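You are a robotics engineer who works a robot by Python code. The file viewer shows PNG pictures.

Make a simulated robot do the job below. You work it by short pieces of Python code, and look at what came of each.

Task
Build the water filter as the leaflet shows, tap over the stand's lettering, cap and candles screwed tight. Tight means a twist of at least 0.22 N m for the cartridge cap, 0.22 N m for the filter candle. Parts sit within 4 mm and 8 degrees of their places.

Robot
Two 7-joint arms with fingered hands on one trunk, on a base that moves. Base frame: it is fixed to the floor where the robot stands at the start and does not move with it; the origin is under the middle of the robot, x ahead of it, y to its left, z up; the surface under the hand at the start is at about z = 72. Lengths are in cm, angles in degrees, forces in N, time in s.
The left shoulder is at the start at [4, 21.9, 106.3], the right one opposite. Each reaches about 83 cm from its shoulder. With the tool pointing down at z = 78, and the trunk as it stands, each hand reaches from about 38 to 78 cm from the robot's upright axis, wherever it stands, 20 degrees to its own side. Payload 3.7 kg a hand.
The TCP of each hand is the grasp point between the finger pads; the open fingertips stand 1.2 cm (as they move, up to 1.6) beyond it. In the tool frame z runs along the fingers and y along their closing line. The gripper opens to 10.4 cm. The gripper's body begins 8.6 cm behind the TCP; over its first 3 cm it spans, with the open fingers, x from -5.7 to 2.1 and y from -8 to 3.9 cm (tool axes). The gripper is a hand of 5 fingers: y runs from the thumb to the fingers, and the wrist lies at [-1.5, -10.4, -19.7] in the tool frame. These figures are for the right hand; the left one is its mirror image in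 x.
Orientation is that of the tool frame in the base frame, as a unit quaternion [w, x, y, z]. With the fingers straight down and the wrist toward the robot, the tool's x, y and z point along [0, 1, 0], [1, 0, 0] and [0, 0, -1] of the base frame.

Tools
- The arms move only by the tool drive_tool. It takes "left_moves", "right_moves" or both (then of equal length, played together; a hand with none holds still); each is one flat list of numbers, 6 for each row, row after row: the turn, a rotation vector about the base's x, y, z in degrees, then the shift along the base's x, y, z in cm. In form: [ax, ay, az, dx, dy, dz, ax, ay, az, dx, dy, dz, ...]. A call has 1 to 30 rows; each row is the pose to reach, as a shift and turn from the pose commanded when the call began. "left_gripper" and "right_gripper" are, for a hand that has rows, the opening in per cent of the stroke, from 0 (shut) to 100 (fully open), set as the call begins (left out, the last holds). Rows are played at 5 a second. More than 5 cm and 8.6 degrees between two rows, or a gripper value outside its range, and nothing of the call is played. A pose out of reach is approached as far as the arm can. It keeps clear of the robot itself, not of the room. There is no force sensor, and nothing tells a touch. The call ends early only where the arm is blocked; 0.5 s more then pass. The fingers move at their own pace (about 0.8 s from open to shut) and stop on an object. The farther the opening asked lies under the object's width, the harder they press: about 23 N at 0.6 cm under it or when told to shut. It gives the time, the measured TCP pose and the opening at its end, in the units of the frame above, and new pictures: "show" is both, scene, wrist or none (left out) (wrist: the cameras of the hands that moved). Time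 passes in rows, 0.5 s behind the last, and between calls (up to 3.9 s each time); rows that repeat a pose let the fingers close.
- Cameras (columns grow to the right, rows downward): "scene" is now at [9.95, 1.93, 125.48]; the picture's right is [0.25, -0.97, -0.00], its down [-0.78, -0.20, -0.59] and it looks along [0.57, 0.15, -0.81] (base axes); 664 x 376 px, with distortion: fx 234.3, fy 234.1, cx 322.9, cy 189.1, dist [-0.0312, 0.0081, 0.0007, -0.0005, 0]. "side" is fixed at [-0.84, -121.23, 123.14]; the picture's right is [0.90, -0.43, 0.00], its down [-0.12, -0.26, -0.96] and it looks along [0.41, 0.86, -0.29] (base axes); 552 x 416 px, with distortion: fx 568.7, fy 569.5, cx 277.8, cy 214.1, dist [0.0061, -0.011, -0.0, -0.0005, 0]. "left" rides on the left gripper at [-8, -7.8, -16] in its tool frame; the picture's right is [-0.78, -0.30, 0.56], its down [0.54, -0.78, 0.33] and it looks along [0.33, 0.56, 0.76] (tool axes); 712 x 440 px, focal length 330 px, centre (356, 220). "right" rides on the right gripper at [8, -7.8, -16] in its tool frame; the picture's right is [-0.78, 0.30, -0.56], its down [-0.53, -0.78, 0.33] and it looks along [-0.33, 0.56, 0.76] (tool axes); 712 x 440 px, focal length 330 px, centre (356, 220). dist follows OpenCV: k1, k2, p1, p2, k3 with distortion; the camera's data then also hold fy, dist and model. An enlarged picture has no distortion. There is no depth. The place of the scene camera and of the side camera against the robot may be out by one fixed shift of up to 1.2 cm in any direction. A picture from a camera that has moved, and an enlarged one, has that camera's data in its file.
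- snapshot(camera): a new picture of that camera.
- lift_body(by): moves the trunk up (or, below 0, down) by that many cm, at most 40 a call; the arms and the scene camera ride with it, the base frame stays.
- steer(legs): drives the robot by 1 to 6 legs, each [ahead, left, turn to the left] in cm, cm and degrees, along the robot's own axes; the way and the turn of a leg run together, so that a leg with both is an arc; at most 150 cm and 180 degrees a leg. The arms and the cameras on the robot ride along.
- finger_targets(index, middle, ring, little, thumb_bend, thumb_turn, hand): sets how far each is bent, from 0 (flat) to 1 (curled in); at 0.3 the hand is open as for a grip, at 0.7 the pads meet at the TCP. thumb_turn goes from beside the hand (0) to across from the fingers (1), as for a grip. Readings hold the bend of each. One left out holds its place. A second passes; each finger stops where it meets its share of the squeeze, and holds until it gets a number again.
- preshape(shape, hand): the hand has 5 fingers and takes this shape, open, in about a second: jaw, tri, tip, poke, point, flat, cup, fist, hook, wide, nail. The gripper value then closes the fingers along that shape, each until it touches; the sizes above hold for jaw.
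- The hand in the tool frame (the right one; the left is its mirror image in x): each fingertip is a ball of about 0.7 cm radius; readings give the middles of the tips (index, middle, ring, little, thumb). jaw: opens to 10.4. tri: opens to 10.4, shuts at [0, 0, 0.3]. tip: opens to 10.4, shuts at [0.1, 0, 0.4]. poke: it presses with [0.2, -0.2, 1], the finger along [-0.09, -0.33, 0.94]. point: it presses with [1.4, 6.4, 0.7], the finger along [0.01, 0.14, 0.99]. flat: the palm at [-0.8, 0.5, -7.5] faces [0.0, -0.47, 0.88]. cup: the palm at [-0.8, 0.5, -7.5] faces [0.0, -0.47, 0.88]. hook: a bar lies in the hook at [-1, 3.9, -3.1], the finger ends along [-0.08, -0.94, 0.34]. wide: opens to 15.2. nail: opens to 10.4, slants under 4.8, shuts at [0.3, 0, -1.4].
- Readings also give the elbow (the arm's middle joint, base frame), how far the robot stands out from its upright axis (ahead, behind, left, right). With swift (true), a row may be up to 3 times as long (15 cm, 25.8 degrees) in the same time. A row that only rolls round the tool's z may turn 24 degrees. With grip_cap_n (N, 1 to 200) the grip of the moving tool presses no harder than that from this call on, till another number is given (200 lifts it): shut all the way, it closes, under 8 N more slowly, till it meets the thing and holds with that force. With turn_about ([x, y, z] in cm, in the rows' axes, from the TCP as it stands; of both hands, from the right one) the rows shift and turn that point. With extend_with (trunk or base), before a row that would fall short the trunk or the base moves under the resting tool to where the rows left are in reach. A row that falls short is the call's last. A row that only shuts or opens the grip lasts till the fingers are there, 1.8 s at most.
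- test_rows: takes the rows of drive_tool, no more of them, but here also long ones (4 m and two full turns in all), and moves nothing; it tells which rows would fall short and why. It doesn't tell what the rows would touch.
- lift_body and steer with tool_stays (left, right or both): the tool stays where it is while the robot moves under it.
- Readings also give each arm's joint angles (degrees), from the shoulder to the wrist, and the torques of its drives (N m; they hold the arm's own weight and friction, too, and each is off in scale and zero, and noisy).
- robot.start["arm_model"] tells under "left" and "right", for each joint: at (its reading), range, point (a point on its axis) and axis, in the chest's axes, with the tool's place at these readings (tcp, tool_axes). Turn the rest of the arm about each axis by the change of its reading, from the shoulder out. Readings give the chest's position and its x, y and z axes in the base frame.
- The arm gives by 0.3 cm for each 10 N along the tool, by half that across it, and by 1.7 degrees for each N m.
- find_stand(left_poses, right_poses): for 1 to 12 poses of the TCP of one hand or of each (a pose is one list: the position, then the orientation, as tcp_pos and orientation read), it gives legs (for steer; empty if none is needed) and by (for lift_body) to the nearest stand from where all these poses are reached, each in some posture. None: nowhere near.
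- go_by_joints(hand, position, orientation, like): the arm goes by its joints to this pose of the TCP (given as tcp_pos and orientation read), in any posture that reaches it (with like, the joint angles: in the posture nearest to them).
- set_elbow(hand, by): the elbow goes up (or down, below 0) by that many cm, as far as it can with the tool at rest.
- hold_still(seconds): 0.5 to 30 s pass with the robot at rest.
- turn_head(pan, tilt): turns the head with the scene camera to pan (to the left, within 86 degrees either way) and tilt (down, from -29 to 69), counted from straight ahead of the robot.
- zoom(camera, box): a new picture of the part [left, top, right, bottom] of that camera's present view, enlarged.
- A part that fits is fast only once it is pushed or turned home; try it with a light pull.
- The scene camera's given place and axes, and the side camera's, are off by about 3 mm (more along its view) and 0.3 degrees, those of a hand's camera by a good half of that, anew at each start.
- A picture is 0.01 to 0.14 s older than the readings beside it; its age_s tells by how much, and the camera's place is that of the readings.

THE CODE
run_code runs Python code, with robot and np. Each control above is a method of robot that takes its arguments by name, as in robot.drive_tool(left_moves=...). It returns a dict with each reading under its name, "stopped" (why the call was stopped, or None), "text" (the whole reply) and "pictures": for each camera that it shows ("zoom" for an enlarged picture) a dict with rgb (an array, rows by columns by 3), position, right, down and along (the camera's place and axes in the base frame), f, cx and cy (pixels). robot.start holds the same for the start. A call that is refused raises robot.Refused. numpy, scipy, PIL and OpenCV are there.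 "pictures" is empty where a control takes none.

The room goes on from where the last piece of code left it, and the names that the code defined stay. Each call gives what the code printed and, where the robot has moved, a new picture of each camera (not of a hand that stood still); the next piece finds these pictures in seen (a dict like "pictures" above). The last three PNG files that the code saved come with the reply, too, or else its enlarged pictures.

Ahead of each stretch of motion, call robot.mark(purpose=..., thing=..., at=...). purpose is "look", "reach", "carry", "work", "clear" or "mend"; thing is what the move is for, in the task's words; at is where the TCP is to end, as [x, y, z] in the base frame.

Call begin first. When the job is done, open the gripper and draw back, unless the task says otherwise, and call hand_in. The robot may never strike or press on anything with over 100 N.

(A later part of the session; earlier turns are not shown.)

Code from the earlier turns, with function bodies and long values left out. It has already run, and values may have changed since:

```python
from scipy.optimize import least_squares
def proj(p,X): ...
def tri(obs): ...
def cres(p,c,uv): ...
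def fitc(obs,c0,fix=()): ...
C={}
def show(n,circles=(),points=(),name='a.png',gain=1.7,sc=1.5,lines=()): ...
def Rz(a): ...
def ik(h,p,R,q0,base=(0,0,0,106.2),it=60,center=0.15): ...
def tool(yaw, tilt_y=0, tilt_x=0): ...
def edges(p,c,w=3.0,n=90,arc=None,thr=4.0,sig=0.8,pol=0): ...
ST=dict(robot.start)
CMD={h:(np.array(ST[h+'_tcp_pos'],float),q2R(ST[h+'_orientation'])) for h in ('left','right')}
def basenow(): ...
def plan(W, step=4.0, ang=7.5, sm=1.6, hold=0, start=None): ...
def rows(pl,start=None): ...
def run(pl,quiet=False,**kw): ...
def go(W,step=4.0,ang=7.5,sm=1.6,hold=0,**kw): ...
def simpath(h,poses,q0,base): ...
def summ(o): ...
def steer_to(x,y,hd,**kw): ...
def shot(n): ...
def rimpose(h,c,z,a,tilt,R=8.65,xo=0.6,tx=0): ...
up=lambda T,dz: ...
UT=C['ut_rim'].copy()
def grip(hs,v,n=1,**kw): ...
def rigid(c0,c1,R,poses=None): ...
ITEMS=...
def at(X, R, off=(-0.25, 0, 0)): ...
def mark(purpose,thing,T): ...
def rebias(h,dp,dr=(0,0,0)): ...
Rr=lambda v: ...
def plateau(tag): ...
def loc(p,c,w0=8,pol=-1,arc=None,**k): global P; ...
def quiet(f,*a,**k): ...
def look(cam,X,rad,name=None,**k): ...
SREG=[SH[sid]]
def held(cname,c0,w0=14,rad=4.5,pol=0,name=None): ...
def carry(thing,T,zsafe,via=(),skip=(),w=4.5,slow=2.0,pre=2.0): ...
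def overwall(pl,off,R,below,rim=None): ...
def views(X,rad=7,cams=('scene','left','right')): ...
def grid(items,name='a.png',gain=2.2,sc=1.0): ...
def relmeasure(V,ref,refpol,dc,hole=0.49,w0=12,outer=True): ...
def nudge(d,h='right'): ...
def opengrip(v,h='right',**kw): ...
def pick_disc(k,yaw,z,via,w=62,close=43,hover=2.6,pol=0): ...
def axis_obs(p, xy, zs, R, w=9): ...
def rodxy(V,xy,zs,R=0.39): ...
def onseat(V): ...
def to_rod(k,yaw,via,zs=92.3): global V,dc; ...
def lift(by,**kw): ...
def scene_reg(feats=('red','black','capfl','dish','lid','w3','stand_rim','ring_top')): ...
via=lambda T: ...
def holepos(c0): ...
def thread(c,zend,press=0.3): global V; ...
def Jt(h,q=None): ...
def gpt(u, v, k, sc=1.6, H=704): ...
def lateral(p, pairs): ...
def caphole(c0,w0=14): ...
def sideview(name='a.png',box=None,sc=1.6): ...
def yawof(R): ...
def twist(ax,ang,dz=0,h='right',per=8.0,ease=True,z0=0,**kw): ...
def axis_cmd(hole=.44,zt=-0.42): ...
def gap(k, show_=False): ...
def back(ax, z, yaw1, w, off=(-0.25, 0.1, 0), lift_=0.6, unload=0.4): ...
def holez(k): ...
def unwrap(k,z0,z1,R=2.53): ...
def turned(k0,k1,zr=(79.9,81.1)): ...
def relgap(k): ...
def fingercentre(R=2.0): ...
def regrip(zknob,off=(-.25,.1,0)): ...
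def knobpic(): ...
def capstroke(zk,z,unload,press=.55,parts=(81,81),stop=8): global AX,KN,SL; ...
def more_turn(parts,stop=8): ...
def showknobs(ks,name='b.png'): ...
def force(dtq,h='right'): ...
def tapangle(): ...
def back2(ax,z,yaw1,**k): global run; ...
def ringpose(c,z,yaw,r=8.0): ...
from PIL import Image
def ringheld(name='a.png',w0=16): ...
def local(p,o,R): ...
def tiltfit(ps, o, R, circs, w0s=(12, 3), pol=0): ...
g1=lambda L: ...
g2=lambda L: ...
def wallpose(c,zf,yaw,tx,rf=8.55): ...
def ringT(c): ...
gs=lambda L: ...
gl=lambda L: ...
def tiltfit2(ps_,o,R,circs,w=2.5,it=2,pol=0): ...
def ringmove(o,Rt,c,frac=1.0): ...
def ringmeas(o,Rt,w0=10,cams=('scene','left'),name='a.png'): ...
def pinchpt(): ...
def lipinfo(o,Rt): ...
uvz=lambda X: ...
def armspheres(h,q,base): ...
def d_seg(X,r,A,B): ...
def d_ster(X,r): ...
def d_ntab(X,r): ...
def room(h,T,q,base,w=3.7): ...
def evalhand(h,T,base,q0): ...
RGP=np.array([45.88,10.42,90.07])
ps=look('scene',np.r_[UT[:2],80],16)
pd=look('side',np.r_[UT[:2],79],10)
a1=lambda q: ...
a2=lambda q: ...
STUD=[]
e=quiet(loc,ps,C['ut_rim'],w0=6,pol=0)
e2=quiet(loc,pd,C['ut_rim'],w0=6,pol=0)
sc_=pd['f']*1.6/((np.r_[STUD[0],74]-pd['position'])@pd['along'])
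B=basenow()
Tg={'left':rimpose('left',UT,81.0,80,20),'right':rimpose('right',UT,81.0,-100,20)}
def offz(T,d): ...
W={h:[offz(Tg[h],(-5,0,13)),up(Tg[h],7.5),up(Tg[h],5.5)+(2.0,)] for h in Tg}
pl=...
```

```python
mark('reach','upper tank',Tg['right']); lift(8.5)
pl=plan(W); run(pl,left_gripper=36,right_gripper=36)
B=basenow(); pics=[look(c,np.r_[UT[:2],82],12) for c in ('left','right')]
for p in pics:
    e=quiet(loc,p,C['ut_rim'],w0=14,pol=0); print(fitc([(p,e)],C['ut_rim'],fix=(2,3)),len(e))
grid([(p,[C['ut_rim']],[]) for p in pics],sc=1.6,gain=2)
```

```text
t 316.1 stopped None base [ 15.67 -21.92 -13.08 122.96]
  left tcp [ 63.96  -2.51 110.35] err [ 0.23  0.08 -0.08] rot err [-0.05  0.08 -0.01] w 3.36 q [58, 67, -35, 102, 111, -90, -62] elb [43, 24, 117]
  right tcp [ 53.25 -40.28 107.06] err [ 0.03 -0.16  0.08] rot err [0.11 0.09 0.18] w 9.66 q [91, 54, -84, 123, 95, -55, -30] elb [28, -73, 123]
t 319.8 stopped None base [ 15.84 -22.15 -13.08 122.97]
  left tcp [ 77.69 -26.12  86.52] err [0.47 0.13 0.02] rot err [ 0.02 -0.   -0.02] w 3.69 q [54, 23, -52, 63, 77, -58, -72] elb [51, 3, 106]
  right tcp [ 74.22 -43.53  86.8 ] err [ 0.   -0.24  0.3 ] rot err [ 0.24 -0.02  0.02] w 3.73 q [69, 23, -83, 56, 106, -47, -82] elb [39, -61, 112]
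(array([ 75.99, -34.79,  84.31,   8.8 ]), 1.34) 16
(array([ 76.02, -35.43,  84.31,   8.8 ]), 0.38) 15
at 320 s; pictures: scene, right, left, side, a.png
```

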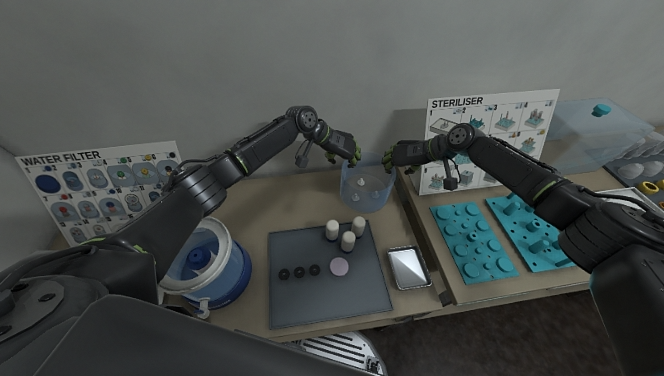

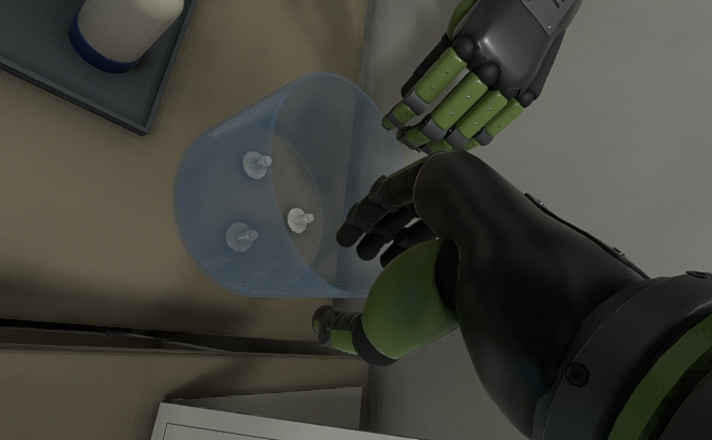

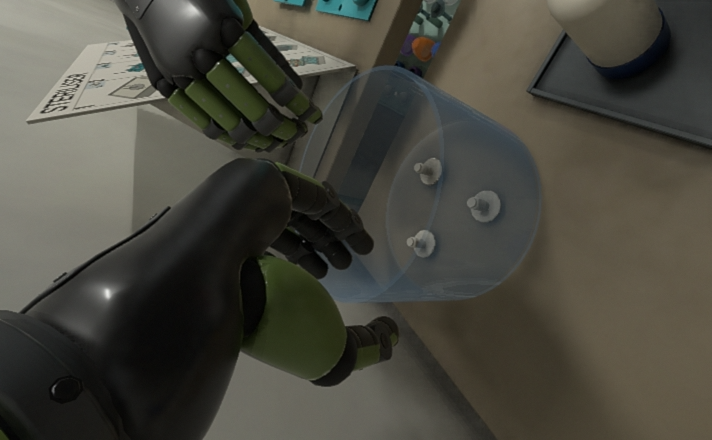

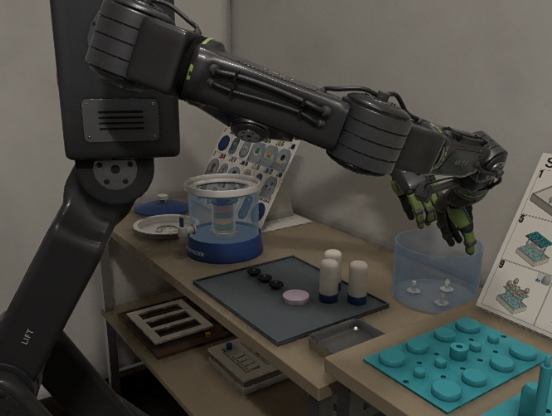

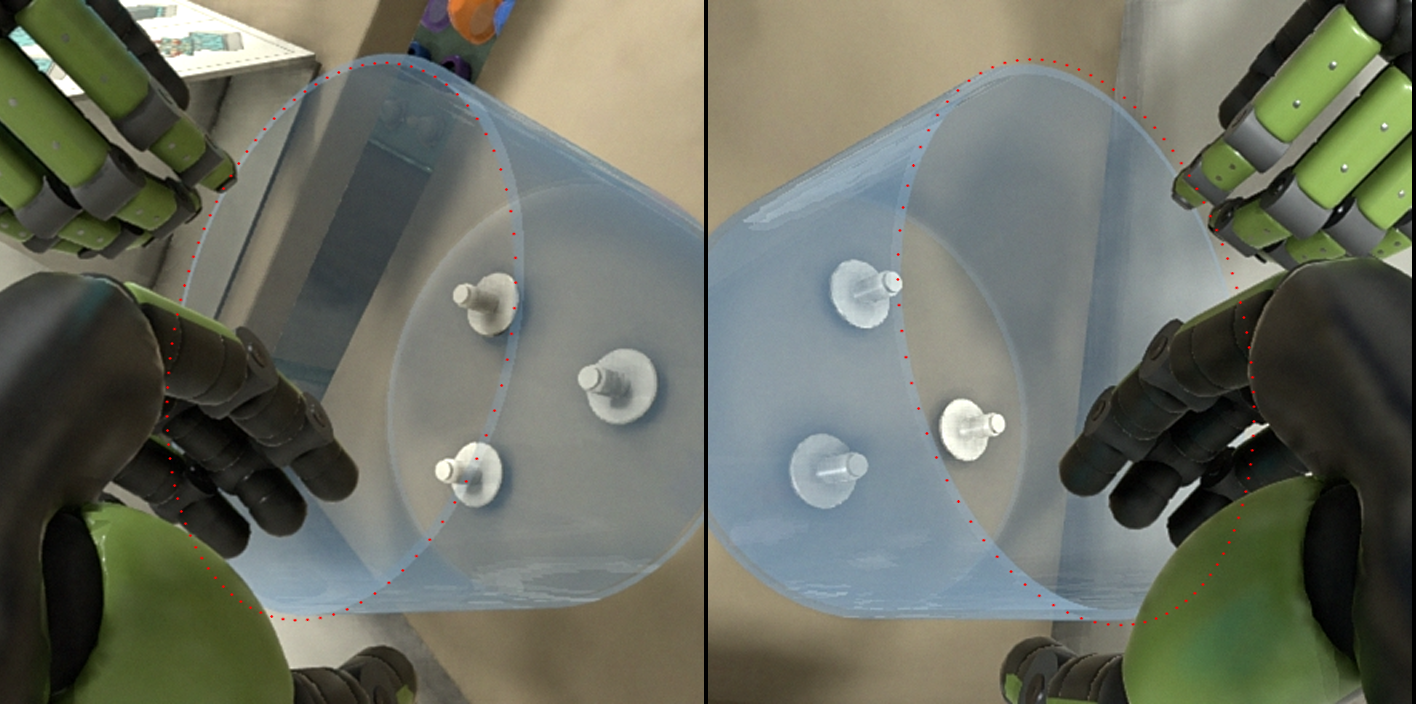

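```python
def camshift(p,X,uv,extra=()):
    def f(v):
        q=dict(p); q['position']=p['position']+v
        return np.concatenate([(proj(q,np.array(X))-uv).ravel()]+[cres(q,c,e)*.5 for c,e in extra])
    s=least_squares(f,np.zeros(3)); return s.x,round(float(np.sqrt(np.mean(s.fun**2))),2)
Xs=[np.r_[s,74.81] for s in STUD]+[np.r_[s,72.75] for s in STUD]
print('left',camshift(pics[0],Xs,g1([(591,378),(445,471),(462,295),(622,386),(477,474),(494,304)]),[(C['ut_rim'],g1([(385,54),(524,240),(236,165),(440,533),(310,614)]))]))
print('right',camshift(pics[1],Xs,gl([(893,282),(997,424),(857,465),(860,293),(965,429),(823,470)]),[(C['ut_rim'],gl([(1030,66),(892,270),(1170,160),(975,540),(1100,613)]))]))
Image.new('RGB',(8,8)).save('n.png')
```

```text
left (array([ 0.35, -0.09,  0.06]), 0.55)
right (array([-0.08, -0.18,  0.6 ]), 0.8)
at 320 s; pictures: n.png
```

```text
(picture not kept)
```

```python
rebias('left',(.38,0,.04)); rebias('right',(-.04,-.2,.38)); UT=np.array([76.32,-34.88])
Tg={'left':rimpose('left',UT,81.0,80,20),'right':rimpose('right',UT,81.0,-100,20)}
go({h:[up(Tg[h],3.5)+(1.8,),Tg[h]+(1.8,)] for h in Tg})
grip(['left','right'],0)
pd=look('side',np.r_[UT[:2],81],12); ps=look('scene',np.r_[UT[:2],81],16)
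e=quiet(loc,ps,C['ut_rim'],w0=6,pol=0); e2=quiet(loc,pd,C['ut_rim'],w0=6,pol=0); print(fitc([(pd,e2)],C['ut_rim'],fix=(2,3)))
grid([(ps,[C['ut_rim']],[]),(pd,[C['ut_rim']],[])],sc=1.6,gain=2)
```

```text
t 321.3 stopped None base [ 15.84 -22.14 -13.08 122.97]
  left tcp [ 77.34 -26.34  80.87] err [ 0.11 -0.08 -0.13] rot err [ 0.02 -0.   -0.02] w 3.69 q [50, 19, -52, 55, 77, -53, -80] elb [50, 2, 104]
  right tcp [ 74.09 -43.09  80.72] err [-0.14  0.2  -0.28] rot err [ 0.24 -0.02  0.02] w 3.73 q [63, 18, -80, 46, 107, -45, -91] elb [39, -58, 109]
t 323.2 stopped None base [ 15.84 -22.12 -13.07 122.97]
  left tcp [ 77.34 -26.37  80.89] err [ 0.11 -0.11 -0.11] rot err [ 0.04 -0.01 -0.13] w 0.01 q [50, 19, -52, 55, 78, -53, -80] elb [50, 2, 104]
  right tcp [ 74.2  -43.06  80.99] err [-0.03  0.23 -0.01] rot err [ 0.21 -0.13  0.14] w 0.0 q [63, 18, -80, 46, 107, -46, -91] elb [39, -58, 109]
  tips [[-0.62, 0.54, 0.43], [1.1, 0.64, 0.42], [2.87, 0.77, 0.11], [4.27, 1.12, -1.23], [-0.06, -0.72, 0.33]]
  tips [[0.65, 0.41, 0.51], [-1.08, 0.5, 0.28], [-2.83, 0.75, -0.06], [-4.29, 0.94, -1.19], [0.15, -0.8, 0.32]]
(array([ 76.34, -34.83,  84.31,   8.8 ]), 0.24)
at 323 s; pictures: scene, right, left, side, a.png
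```

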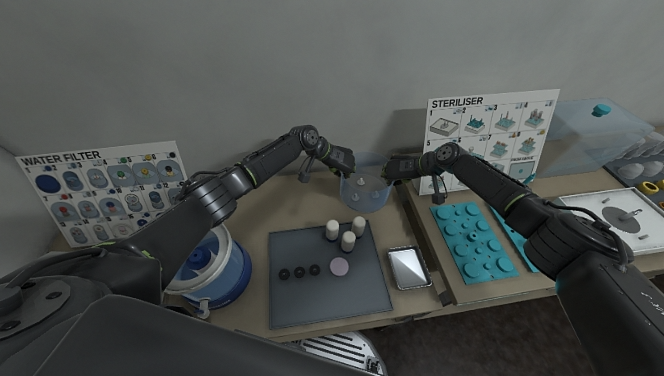

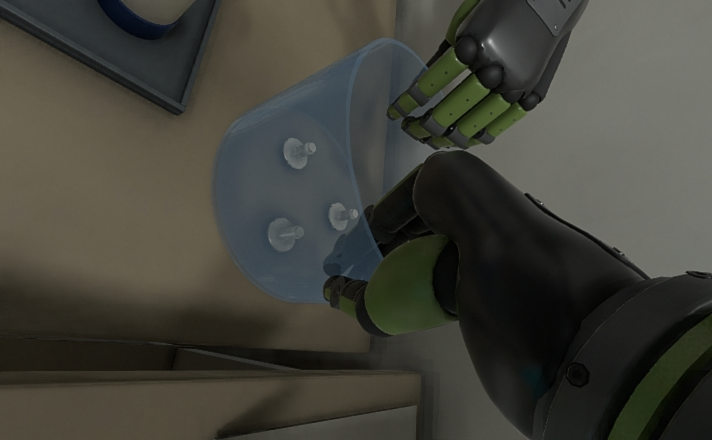

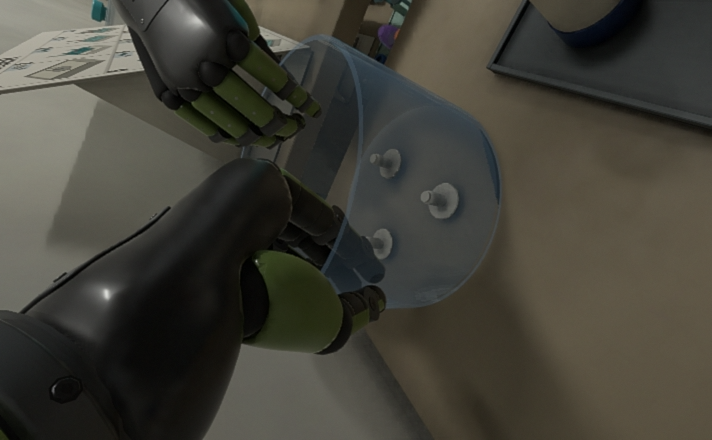

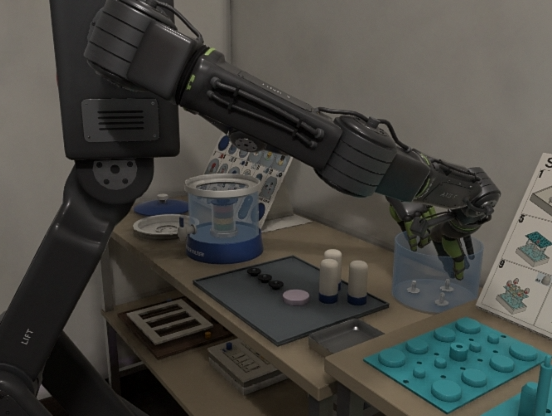

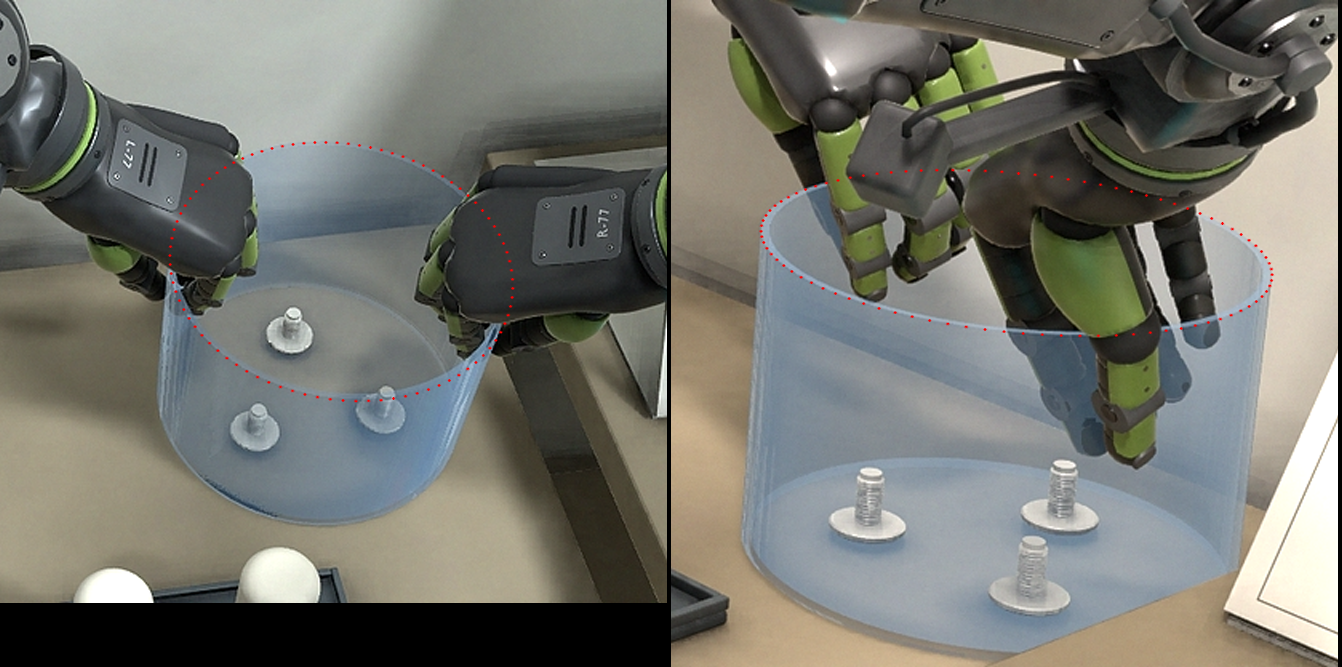

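```python
STA={'A':134.6,'B':14.6,'C':-105.4}
def studxy(k,c=None): c=RGP if c is None else c; return c[:2]+4.3*np.array([np.cos(np.radians(STA[k])),np.sin(np.radians(STA[k]))])
def yawrange(h,xy,z,tx,base,y0,q0,mm=6):
    T=at(np.r_[xy,z],tool(y0,0,tx),(0,0,.35)); q,e,m,el=ik(h,*T,q0,base,it=80)
    if e>.2: return None
    out=[]
    for s in (-1,1):
        qq=q.copy(); y=y0
        while abs(y-y0)<200:
            T=at(np.r_[xy,z],tool(y+s*8,0,tx),(0,0,.35)); q2,e,m,el=ik(h,*T,qq,base,it=25)
            if e>.2 or m<mm or np.abs(q2-qq).max()>25: break
            qq=q2; y+=s*8
        out.append(y)
    return out
qh=np.array([80,17,-93,98,70,-50,10.]); qhl=np.array([58,67,-35,102,111,-90,-62.])
for bs in [(2,1,0),(-2,1,0),(-2,6,0),(2,-6,15),(0,-10,25),(-4,-2,10),(4,-14,30)]:
    base=bs+(123.0,)
    print(bs,[(k,tx,yawrange('right',studxy(k),97,tx,base,70+bs[2],qh)) for k,tx in (('C',8),('B',-18),('B',8),('A',-18))],'L',yawrange('left',studxy('A'),97,8,base,-70+bs[2],qhl))
Image.new('RGB',(8,8)).save('n.png')
```

```text
(2, 1, 0) [('C', 8, [-82, 238]), ('B', -18, [-10, 126]), ('B', 8, [-58, 150]), ('A', -18, [-2, 150])] L [-238, 74]
(-2, 1, 0) [('C', 8, [-90, 198]), ('B', -18, [-18, 118]), ('B', 8, [-50, 126]), ('A', -18, [-2, 134])] L [-230, 90]
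(-2, 6, 0) [('C', 8, [-90, 222]), ('B', -18, [-18, 118]), ('B', 8, [-82, 150]), ('A', -18, [-2, 142])] L [-230, 82]
(2, -6, 15) [('C', 8, [-67, 245]), ('B', -18, [-3, 141]), ('B', 8, [-83, 181]), ('A', -18, [13, 157])] L [-215, 97]
(0, -10, 25) [('C', 8, [-65, 247]), ('B', -18, [-1, 143]), ('B', 8, [-89, 175]), ('A', -18, [15, 159])] L [-197, 123]
(-4, -2, 10) [('C', 8, [-88, 200]), ('B', -18, [-16, 120]), ('B', 8, [-64, 136]), ('A', -18, [0, 144])] L [-212, 108]
(4, -14, 30) [('C', 8, [-52, 260]), ('B', -18, [12, 156]), ('B', 8, [-84, 196]), ('A', -18, [20, 172])] L [-192, 120]
at 323 s; pictures: n.png
```

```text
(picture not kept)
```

```python
c0=np.array([76.33,-34.86,72.33]); G0={h:CMD[h] for h in CMD}
def utpose(c,yaw,tilt=(0,0)): return rigid(c0,c,Rr([tilt[0],tilt[1],0])@Rz(yaw),G0)
HB=(2.1,1.0,0.3); B=basenow()
rel=Rz(-HB[2])@np.r_[RGP[:2]-np.array(HB[:2]),0]; cw=Rz(B[2])@rel+np.array([B[0],B[1],92.4]); yw=3.7-HB[2]+B[2]; print(cw,yw)
ws=[utpose(c0+[0,0,1.2],0),utpose(c0+[-.5,.5,7],0),utpose(c0+[-4,3,15],-2),utpose(cw,yw)]; st=[1.2,2.6,3,3]
W={h:[w[h]+(s,) for w,s in zip(ws,st)] for h in CMD}; pl=plan(W,sm=2.2); print(len(pl['left']))
for h in pl:
    o=simpath(h,pl[h],ST[h+'_joint angles'],B); rm=[room(h,T,x[0],B,0.5) for T,x in zip(pl[h],o)]; print(h,summ(o),o[-1][0].round(),{k:round(min(r[k] for r in rm),1) for k in rm[0]})
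Tf=utpose(np.r_[RGP[:2],88.85],3.7); mark('carry','upper tank',Tf['right'])
run(pl); print(ST['left_fingertips'],ST['right_fingertips'])
def utcirc(c): return [np.r_[c[:2],c[2]+11.97,8.8],np.r_[c[:2],c[2]+.1,8.8]]
pd=look('side',cw+[0,0,6],13); ps=look('scene',cw+[0,0,6],14); grid([(ps,utcirc(cw),[]),(pd,utcirc(cw),[])],sc=1.6,gain=2)
```

```text
[ 60.61 -23.08  92.4 ] -9.673204707247496
15
left err 0.00 margin 30 elbow 55..113 v -6..13 z>104 [ 55.  59. -52. 113.  95. -66. -58.] {'wall': np.float64(5.8), 'ster': np.float64(18.9), 'ntab': np.float64(16.5), 'cand': np.float64(12.6), 'filter': np.float64(8.5), 'lwall': np.float64(41.5)}
right err 0.00 margin 24 elbow 45..119 v -70..-63 z>108 [ 68.  32. -71. 119.  60. -66.  -6.] {'wall': np.float64(10.8), 'ster': np.float64(3.7), 'ntab': np.float64(2.0), 'cand': np.float64(13.1), 'filter': np.float64(31.5), 'lwall': np.float64(94.3)}
t 326.7 stopped None base [ 15.76 -21.97 -13.09 122.85]
  left tcp [ 62.81 -14.65 100.92] err [-0.14  0.1  -0.15] rot err [-0.02 -0.36 -0.44] w 0.01 q [49, 56, -44, 114, 92, -70, -58] elb [45, 20, 112]
  right tcp [ 57.01 -30.59 101.03] err [-0.11  0.45 -0.04] rot err [-0.14 -0.07  0.48] w 0.0 q [86, 34, -91, 119, 64, -53, 2] elb [37, -66, 121]
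[[-0.2, 0.49, 0.36], [1.08, 0.58, 0.41], [2.85, 0.8, -0.04], [4.41, 1.08, -1.19], [0.09, -0.63, 0.3]] [[0.48, 0.37, 0.44], [-1.1, 0.38, 0.4], [-2.72, 0.59, 0.04], [-4.17, 0.84, -1.24], [-0.02, -0.84, 0.29]]
at 327 s; pictures: scene, right, left, side, a.png
```

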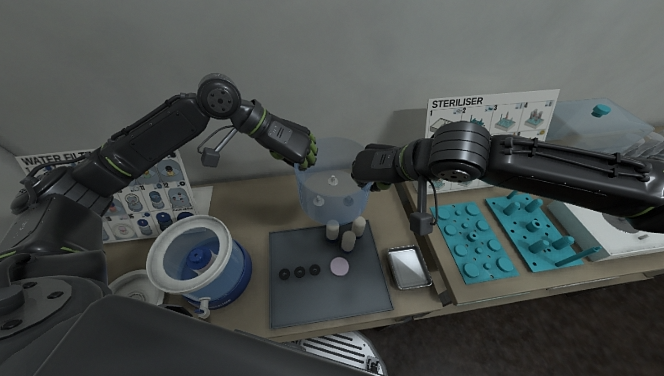

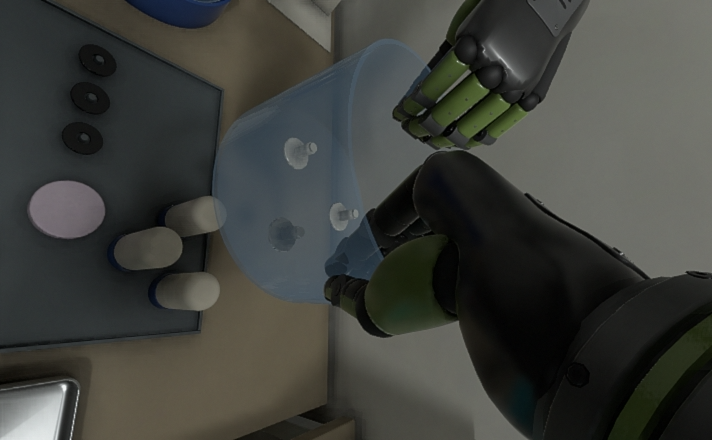

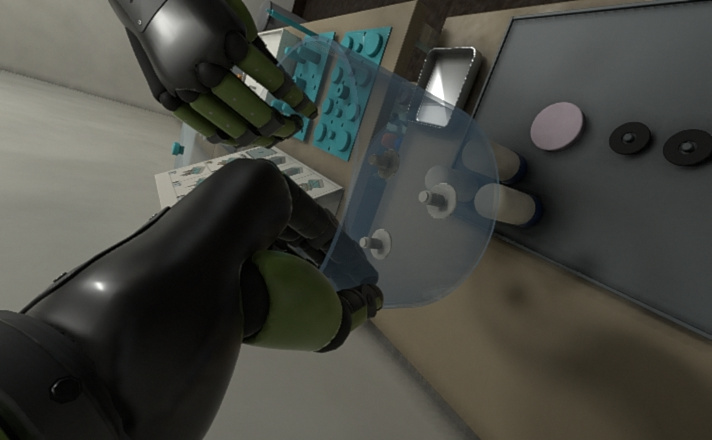

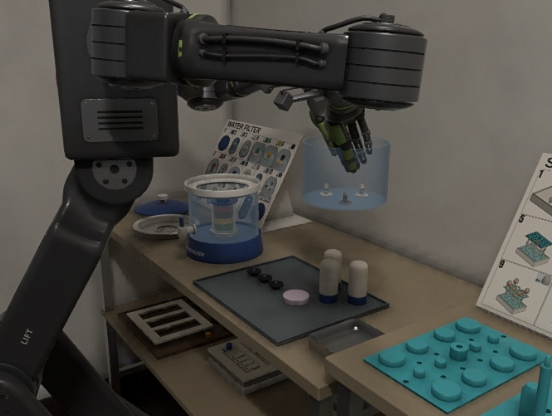

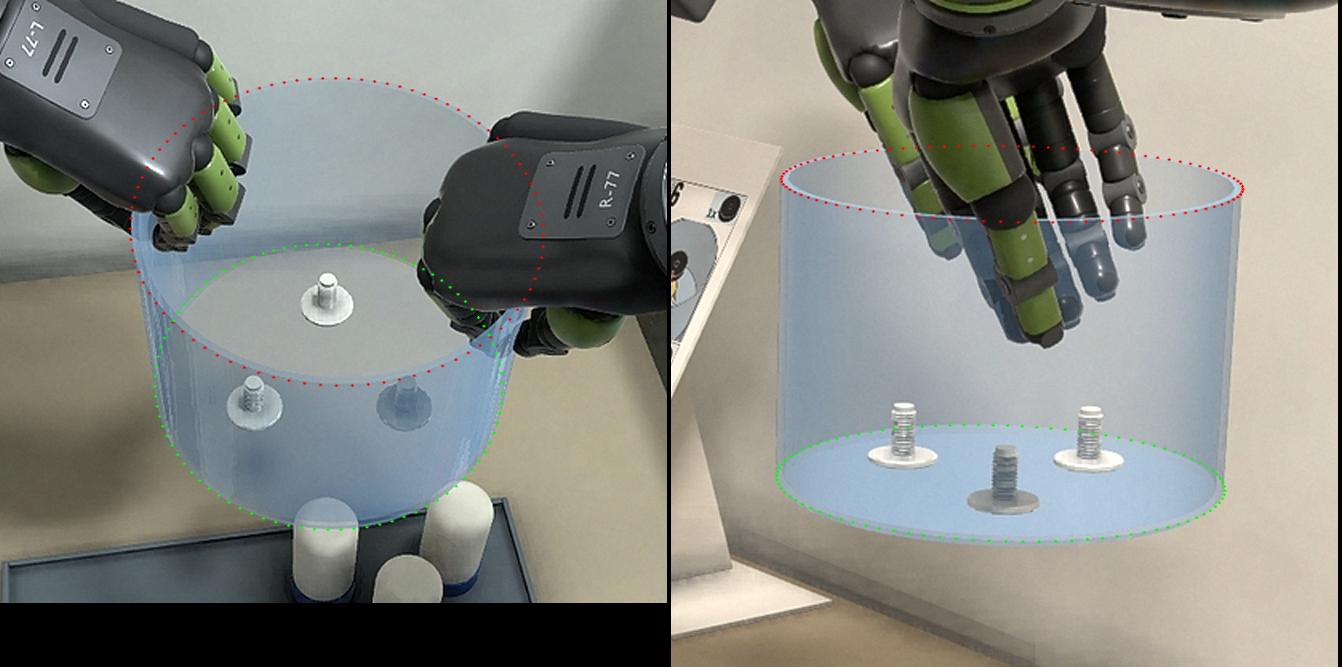

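```python
B0=basenow(); steer_to(*HB); B=basenow()
cw2=Rz(B[2]-B0[2])@(cw-np.array([B0[0],B0[1],B0[3]]))+np.array([B[0],B[1],B[3]]); print(cw2, yw+B[2]-B0[2])
SREG[0]=SREG[0]*0; sid=scene_reg(('dish','lid','w1','w2','w3','pad','stand_rim'))
pd=look('side',cw2+[0,0,4],13); ps=look('scene',cw2+[0,0,4],14); cc=utcirc(cw2)+[C['ring_top']]; grid([(ps,cc,[]),(pd,cc,[])],sc=1.6,gain=2)
pl_=look('left',cw2+[0,0,2],12); pr=look('right',cw2+[0,0,2],12); grid([(pl_,cc,[]),(pr,cc,[])],sc=1.6,gain=2,name='b.png')
```

```text
t 329.1 stopped None base [  1.77   1.11  -0.29 122.85]
  left tcp [ 45.97  18.6  100.9 ] err [-0.22  0.   -0.17] rot err [ 0.13  0.03 -0.43] w 0.01 q [50, 56, -44, 113, 92, -71, -58] elb [21, 49, 112]
  right tcp [ 43.93   1.68 101.05] err [-0.18  0.26 -0.02] rot err [-0.18 -0.29  0.56] w 0.0 q [86, 34, -91, 119, 64, -53, 2] elb [33, -37, 121]
[45.75  9.96 92.4 ] 3.120252637874211
shot s205 [ 0.22  0.05  0.1   0.06 -0.17  0.04] rms 0.76
at 329 s; pictures: scene, right, left, side, a.png, b.png
```

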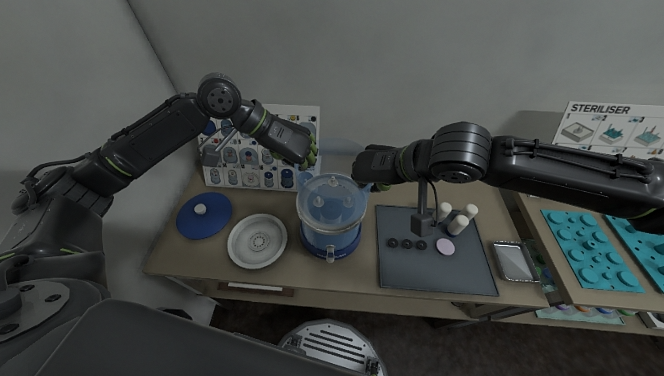

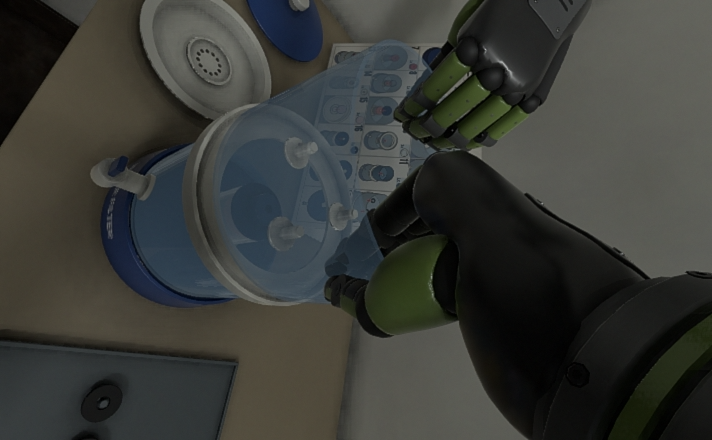

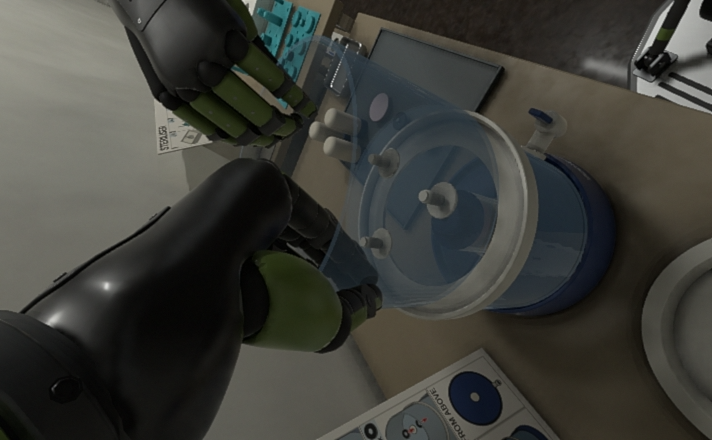

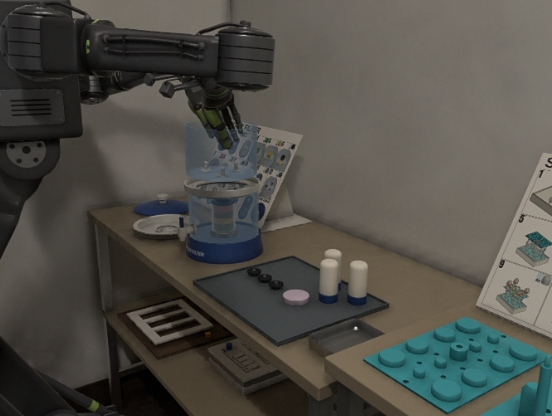

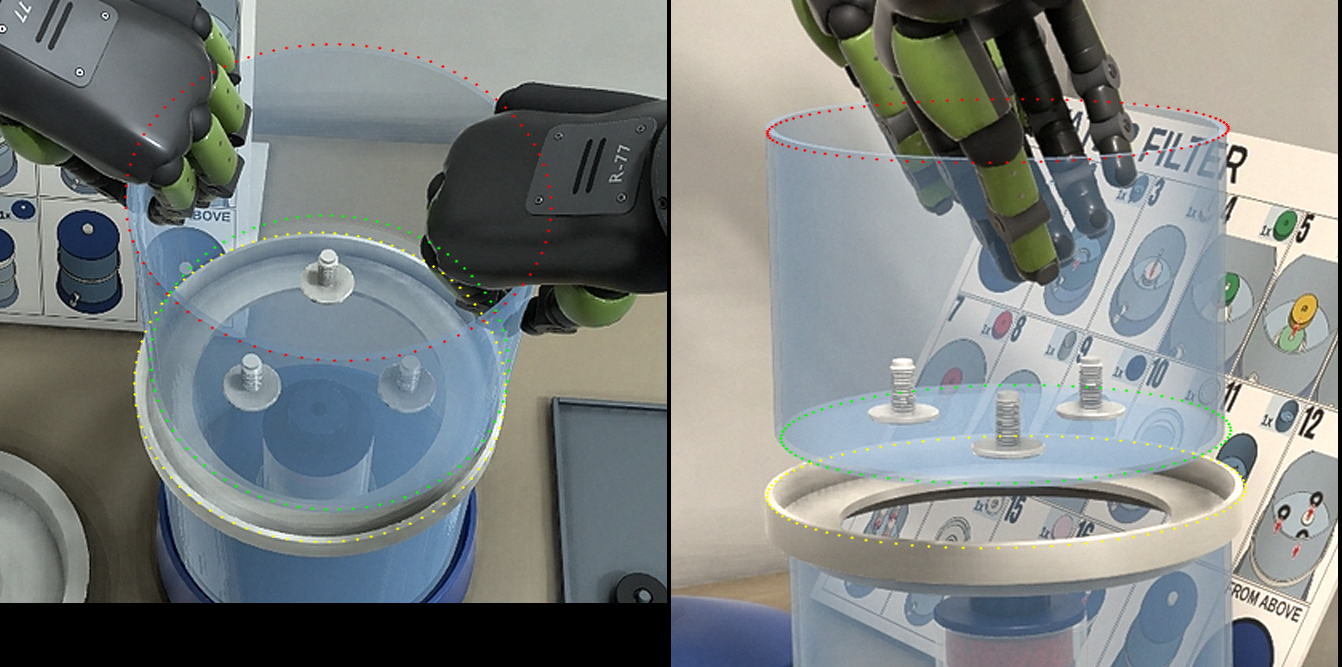

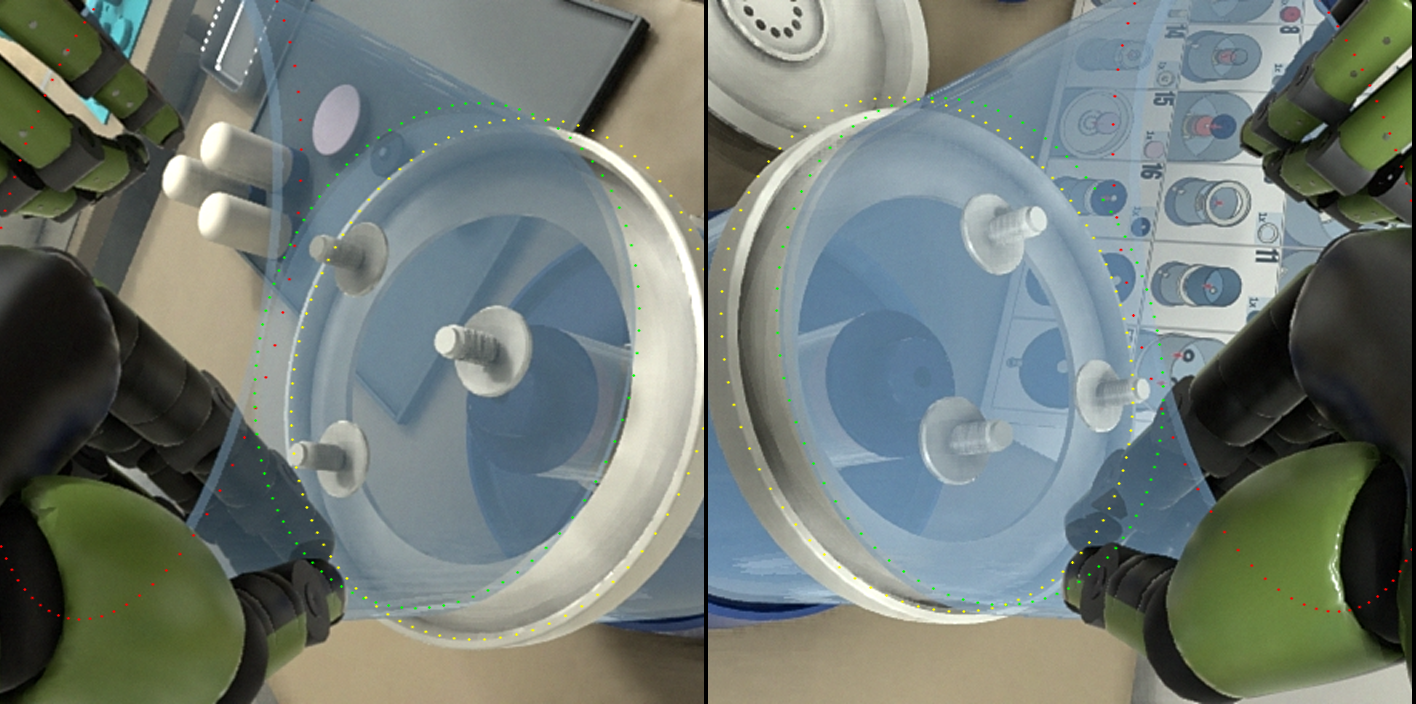

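```python
def regring(p,w0=10,trans=False):
    e=quiet(loc,p,C['ring_top'],w0=w0,pol=0); print(' ring',fitc([(p,e)],C['ring_top'],fix=(2,3)),len(e)); return e
for p in (ps,pd,pl_,pr): regring(p)
S0=np.array([np.r_[s-c0[:2],z] for z in (2.48,.43) for s in STUD])
obs=[(ps,a1([(249,359),(327,256),(410,360),(252,386),(327,282),(407,387)])),(pd,a2([(902,362),(1089,358),(1008,394),(904,411),(1091,408),(1009,445)]))]
rimE=[(p,edges(p,utcirc(cw2)[0],w=5,n=72)) for p in (ps,pd)]
def fitut(obs,rimE,c,yaw):
    def f(v):
        R=Rr([v[3],v[4],0])@Rz(v[5]); X=v[:3]+S0@R.T
        return np.concatenate([(proj(p,X)-uv).ravel() for p,uv in obs]+[.5*cres(local(p,v[:3],R),np.array([0,0,11.97,8.8]),e) for p,e in rimE])
    s=least_squares(f,np.r_[c,0,0,yaw],loss='soft_l1',f_scale=.6); return s.x,round(float(np.sqrt(np.mean(s.fun**2))),2)
x,er=fitut(obs,rimE,cw2,3); print(x,er)
# hand cameras: studs against the ring in the same picture
for p,uv in ((pl_,g1([(447,342),(297,456),(318,247),(490,351),(342,458),(358,258)])),(pr,gl([(1036,219),(1141,389),(1001,434),(996,233),(1100,395),(956,440)]))):
    R=Rr([x[3],x[4],0])@Rz(x[5]); d,e_=camshift(p,x[:3]+S0@R.T,uv); q=dict(p); q['position']=p['position']+d; print('cam shift',d,e_); regring(q)
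Image.new('RGB',(8,8)).save('n.png')
```

```text
ring (array([45.83, 10.4 , 90.07,  9.44]), 0.21) 39
 ring (array([45.97, 10.97, 90.07,  9.44]), 0.35) 28
 ring (array([46.22, 10.48, 90.07,  9.44]), 1.57) 40
 ring (array([46.2 , 10.16, 90.07,  9.44]), 0.71) 43
[45.52  9.94 92.45 -0.29  0.83  3.2 ] 0.95
cam shift [-0.33 -0.31 -0.22] 0.72
 ring (array([45.84, 10.24, 90.07,  9.44]), 0.58) 41
cam shift [-0.36  0.24  0.04] 1.25
 ring (array([45.85, 10.41, 90.07,  9.44]), 0.9) 43
at 329 s; pictures: n.png
```

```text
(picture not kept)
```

```python
cA=np.array([45.52,9.97,92.45]); cB=np.array([45.88,10.40,90.55]); Rc=Rr([.25,-.8,.5])
Tn=rigid(cA,cB,Rc); go({h:[up(Tn[h],.7)+(.6,),Tn[h]+(.6,)] for h in Tn},sm=1.2)
pd=look('side',cB+[0,0,4],13); ps=look('scene',cB+[0,0,4],14); cc=utcirc(cB)+[C['ring_top']]
X=cB+S0@Rz(3.7).T
def studfind(p,X,w=8):
    # flanges of the studs, from their edges
    out=[]
    for F in X[3:]:
        c=np.r_[F,1.42]; e=quiet(loc,p,c,w0=w,pol=-1); cf,er=fitc([(p,e)],c,fix=(2,3)); out.append(np.r_[cf[:2]-F[:2],len(e),er])
    return np.array(out)
psz=look('scene',cB,10); print(studfind(psz,X)); regring(psz)
plz=look('left',cB,11); print(studfind(plz,X,14)); regring(plz,14)
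prz=look('right',cB,11); print(studfind(prz,X,14)); regring(prz,14)
pdz=look('side',cB,7.5); show(pdz,cc,points=X,sc=2,gain=2.2); show(psz,cc,points=X,sc=2,name='b.png')
```

```text
t 330.9 stopped None base [  1.85   1.04  -0.3  122.83]
  left tcp [46.16 18.9  99.06] err [-0.19 -0.09 -0.16] rot err [ 0.73 -0.03 -0.77] w 0.02 q [47, 56, -44, 113, 90, -69, -60] elb [20, 49, 111]
  right tcp [44.22  2.07 98.9 ] err [-0.21  0.27 -0.21] rot err [-0.51 -0.3   0.87] w 0.0 q [83, 33, -92, 118, 60, -51, 2] elb [33, -37, 119]
[[ 0.02 -0.05 50.    0.51]
 [-0.02 -0.02 48.    0.51]
 [-0.07 -0.04 39.    0.31]]
 ring (array([45.84, 10.4 , 90.07,  9.44]), 0.29) 44
[[ 0.51  0.07 48.    0.27]
 [ 0.62  0.13 52.    0.18]
 [ 0.61 -0.03 18.    0.38]]
 ring (array([46.25, 10.25, 90.07,  9.44]), 2.83) 28
[[ 0.6  -0.08 42.    0.39]
 [ 0.55 -0.25 45.    0.36]
 [ 0.35 -0.26 36.    0.33]]
 ring (array([46.27, 10.26, 90.07,  9.44]), 1.73) 37
at 331 s; pictures: scene, right, left, side, a.png, b.png
```

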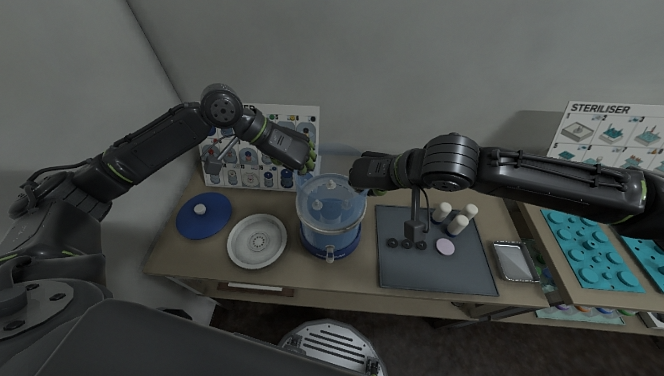

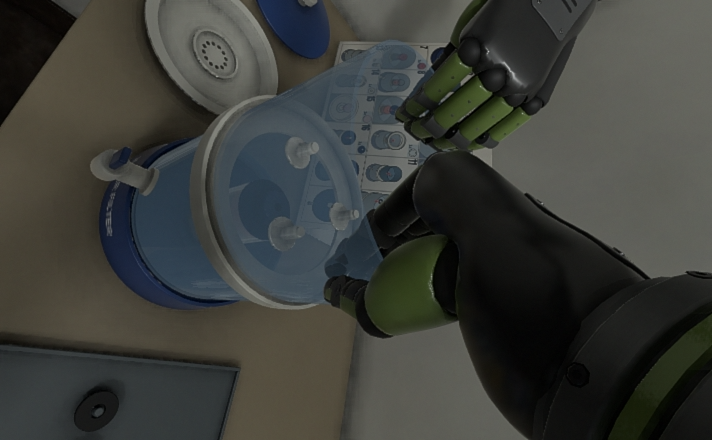

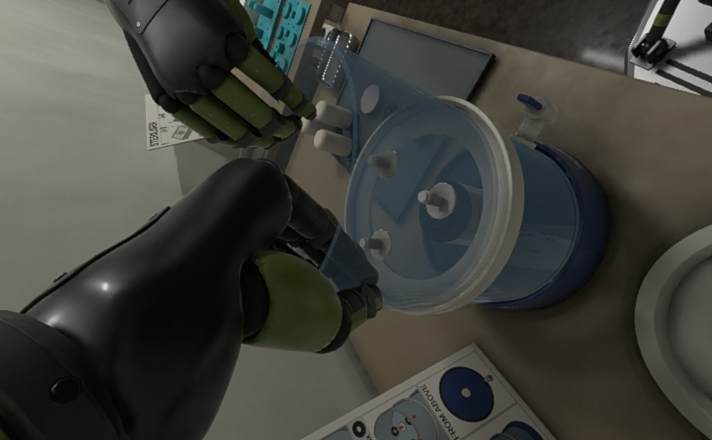

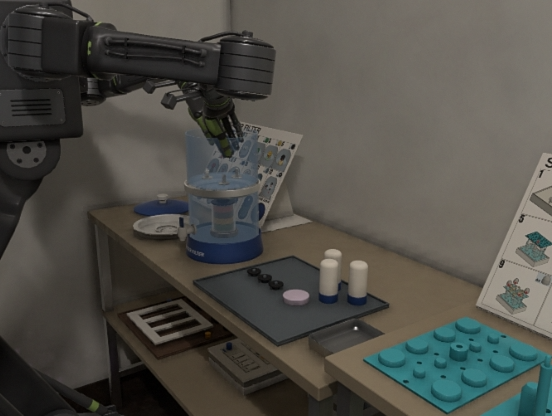

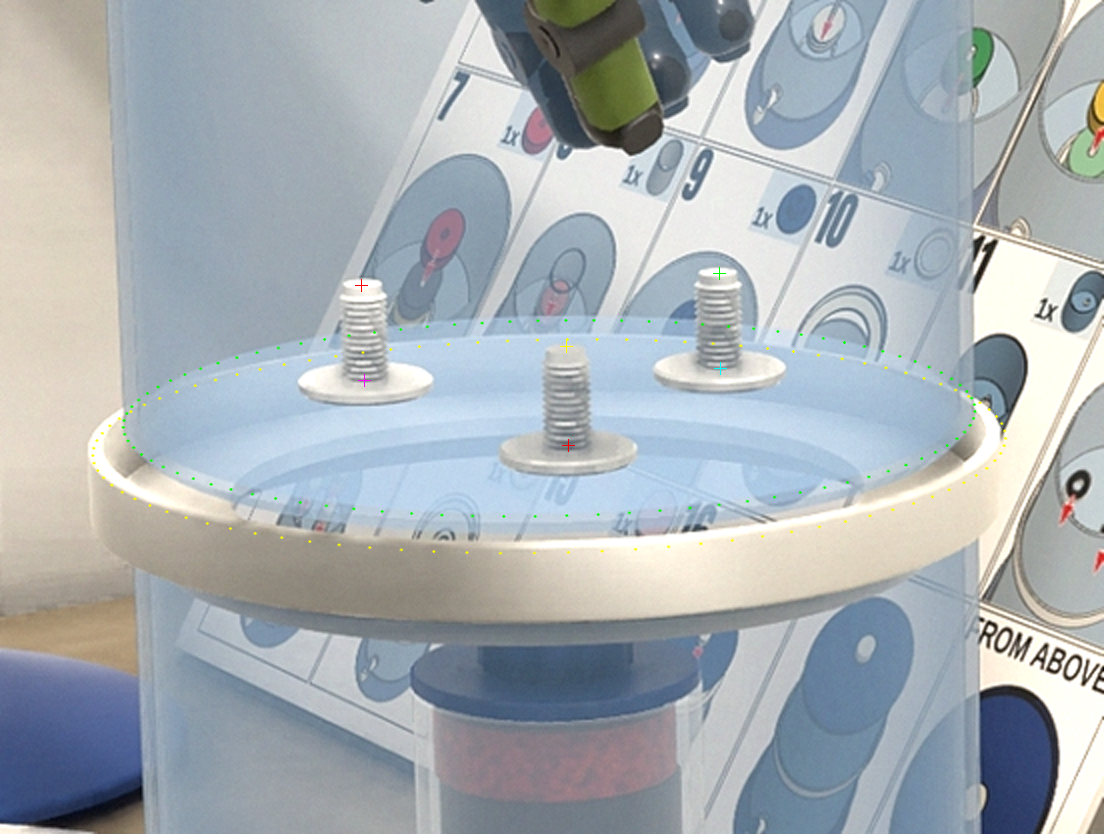

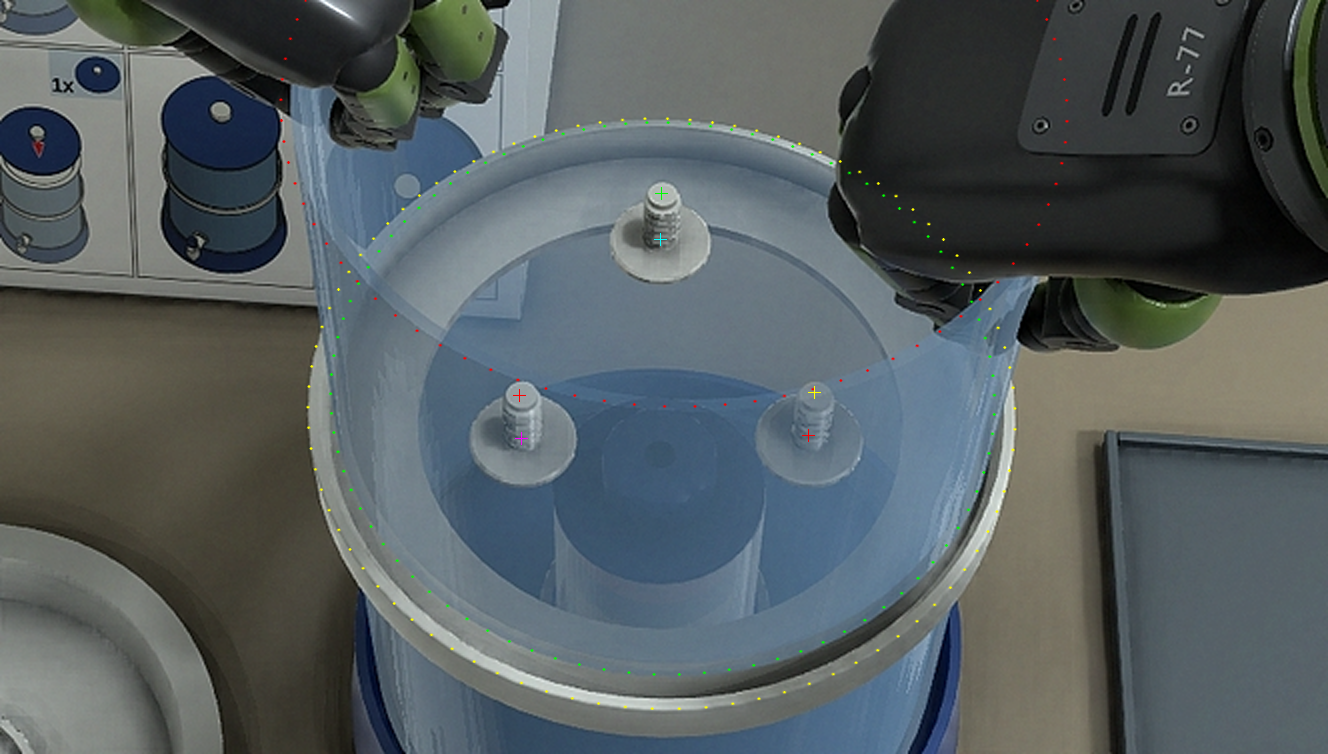

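```python
go({h:[up(CMD[h],-1.72)+(.55,)] for h in CMD},sm=1.4)
cF=np.array([45.87,10.39,88.85]); X=cF+S0@Rz(3.7).T; cc=utcirc(cF)+[C['ring_top']]
psz=look('scene',cF+[0,0,2],10); print(studfind(psz,X)); regring(psz)
pdz=look('side',cF+[0,0,5],9); grid([(pdz,cc,[]),(psz,cc,[])],sc=1.9,gain=2)
show(pdz,cc,points=X,sc=2,gain=2.2,name='b.png')
```

```text
t 332.4 stopped None base [  1.69   1.08  -0.29 122.94]
  left tcp [46.31 18.84 97.67] err [-0.04 -0.15  0.17] rot err [ 0.7  -0.27 -0.66] w 0.01 q [45, 56, -45, 112, 89, -67, -61] elb [20, 48, 111]
  right tcp [44.35  2.1  97.66] err [-0.08  0.3   0.27] rot err [-0.46 -0.67  1.11] w 0.0 q [81, 33, -93, 117, 58, -50, 1] elb [33, -37, 118]
[[ 0.36 -0.04 49.    0.34]
 [ 0.38 -0.06 53.    0.41]
 [ 0.3  -0.08 40.    0.36]]
 ring (array([45.86, 10.35, 90.07,  9.44]), 0.24) 41
at 332 s; pictures: scene, right, left, side, a.png, b.png
```

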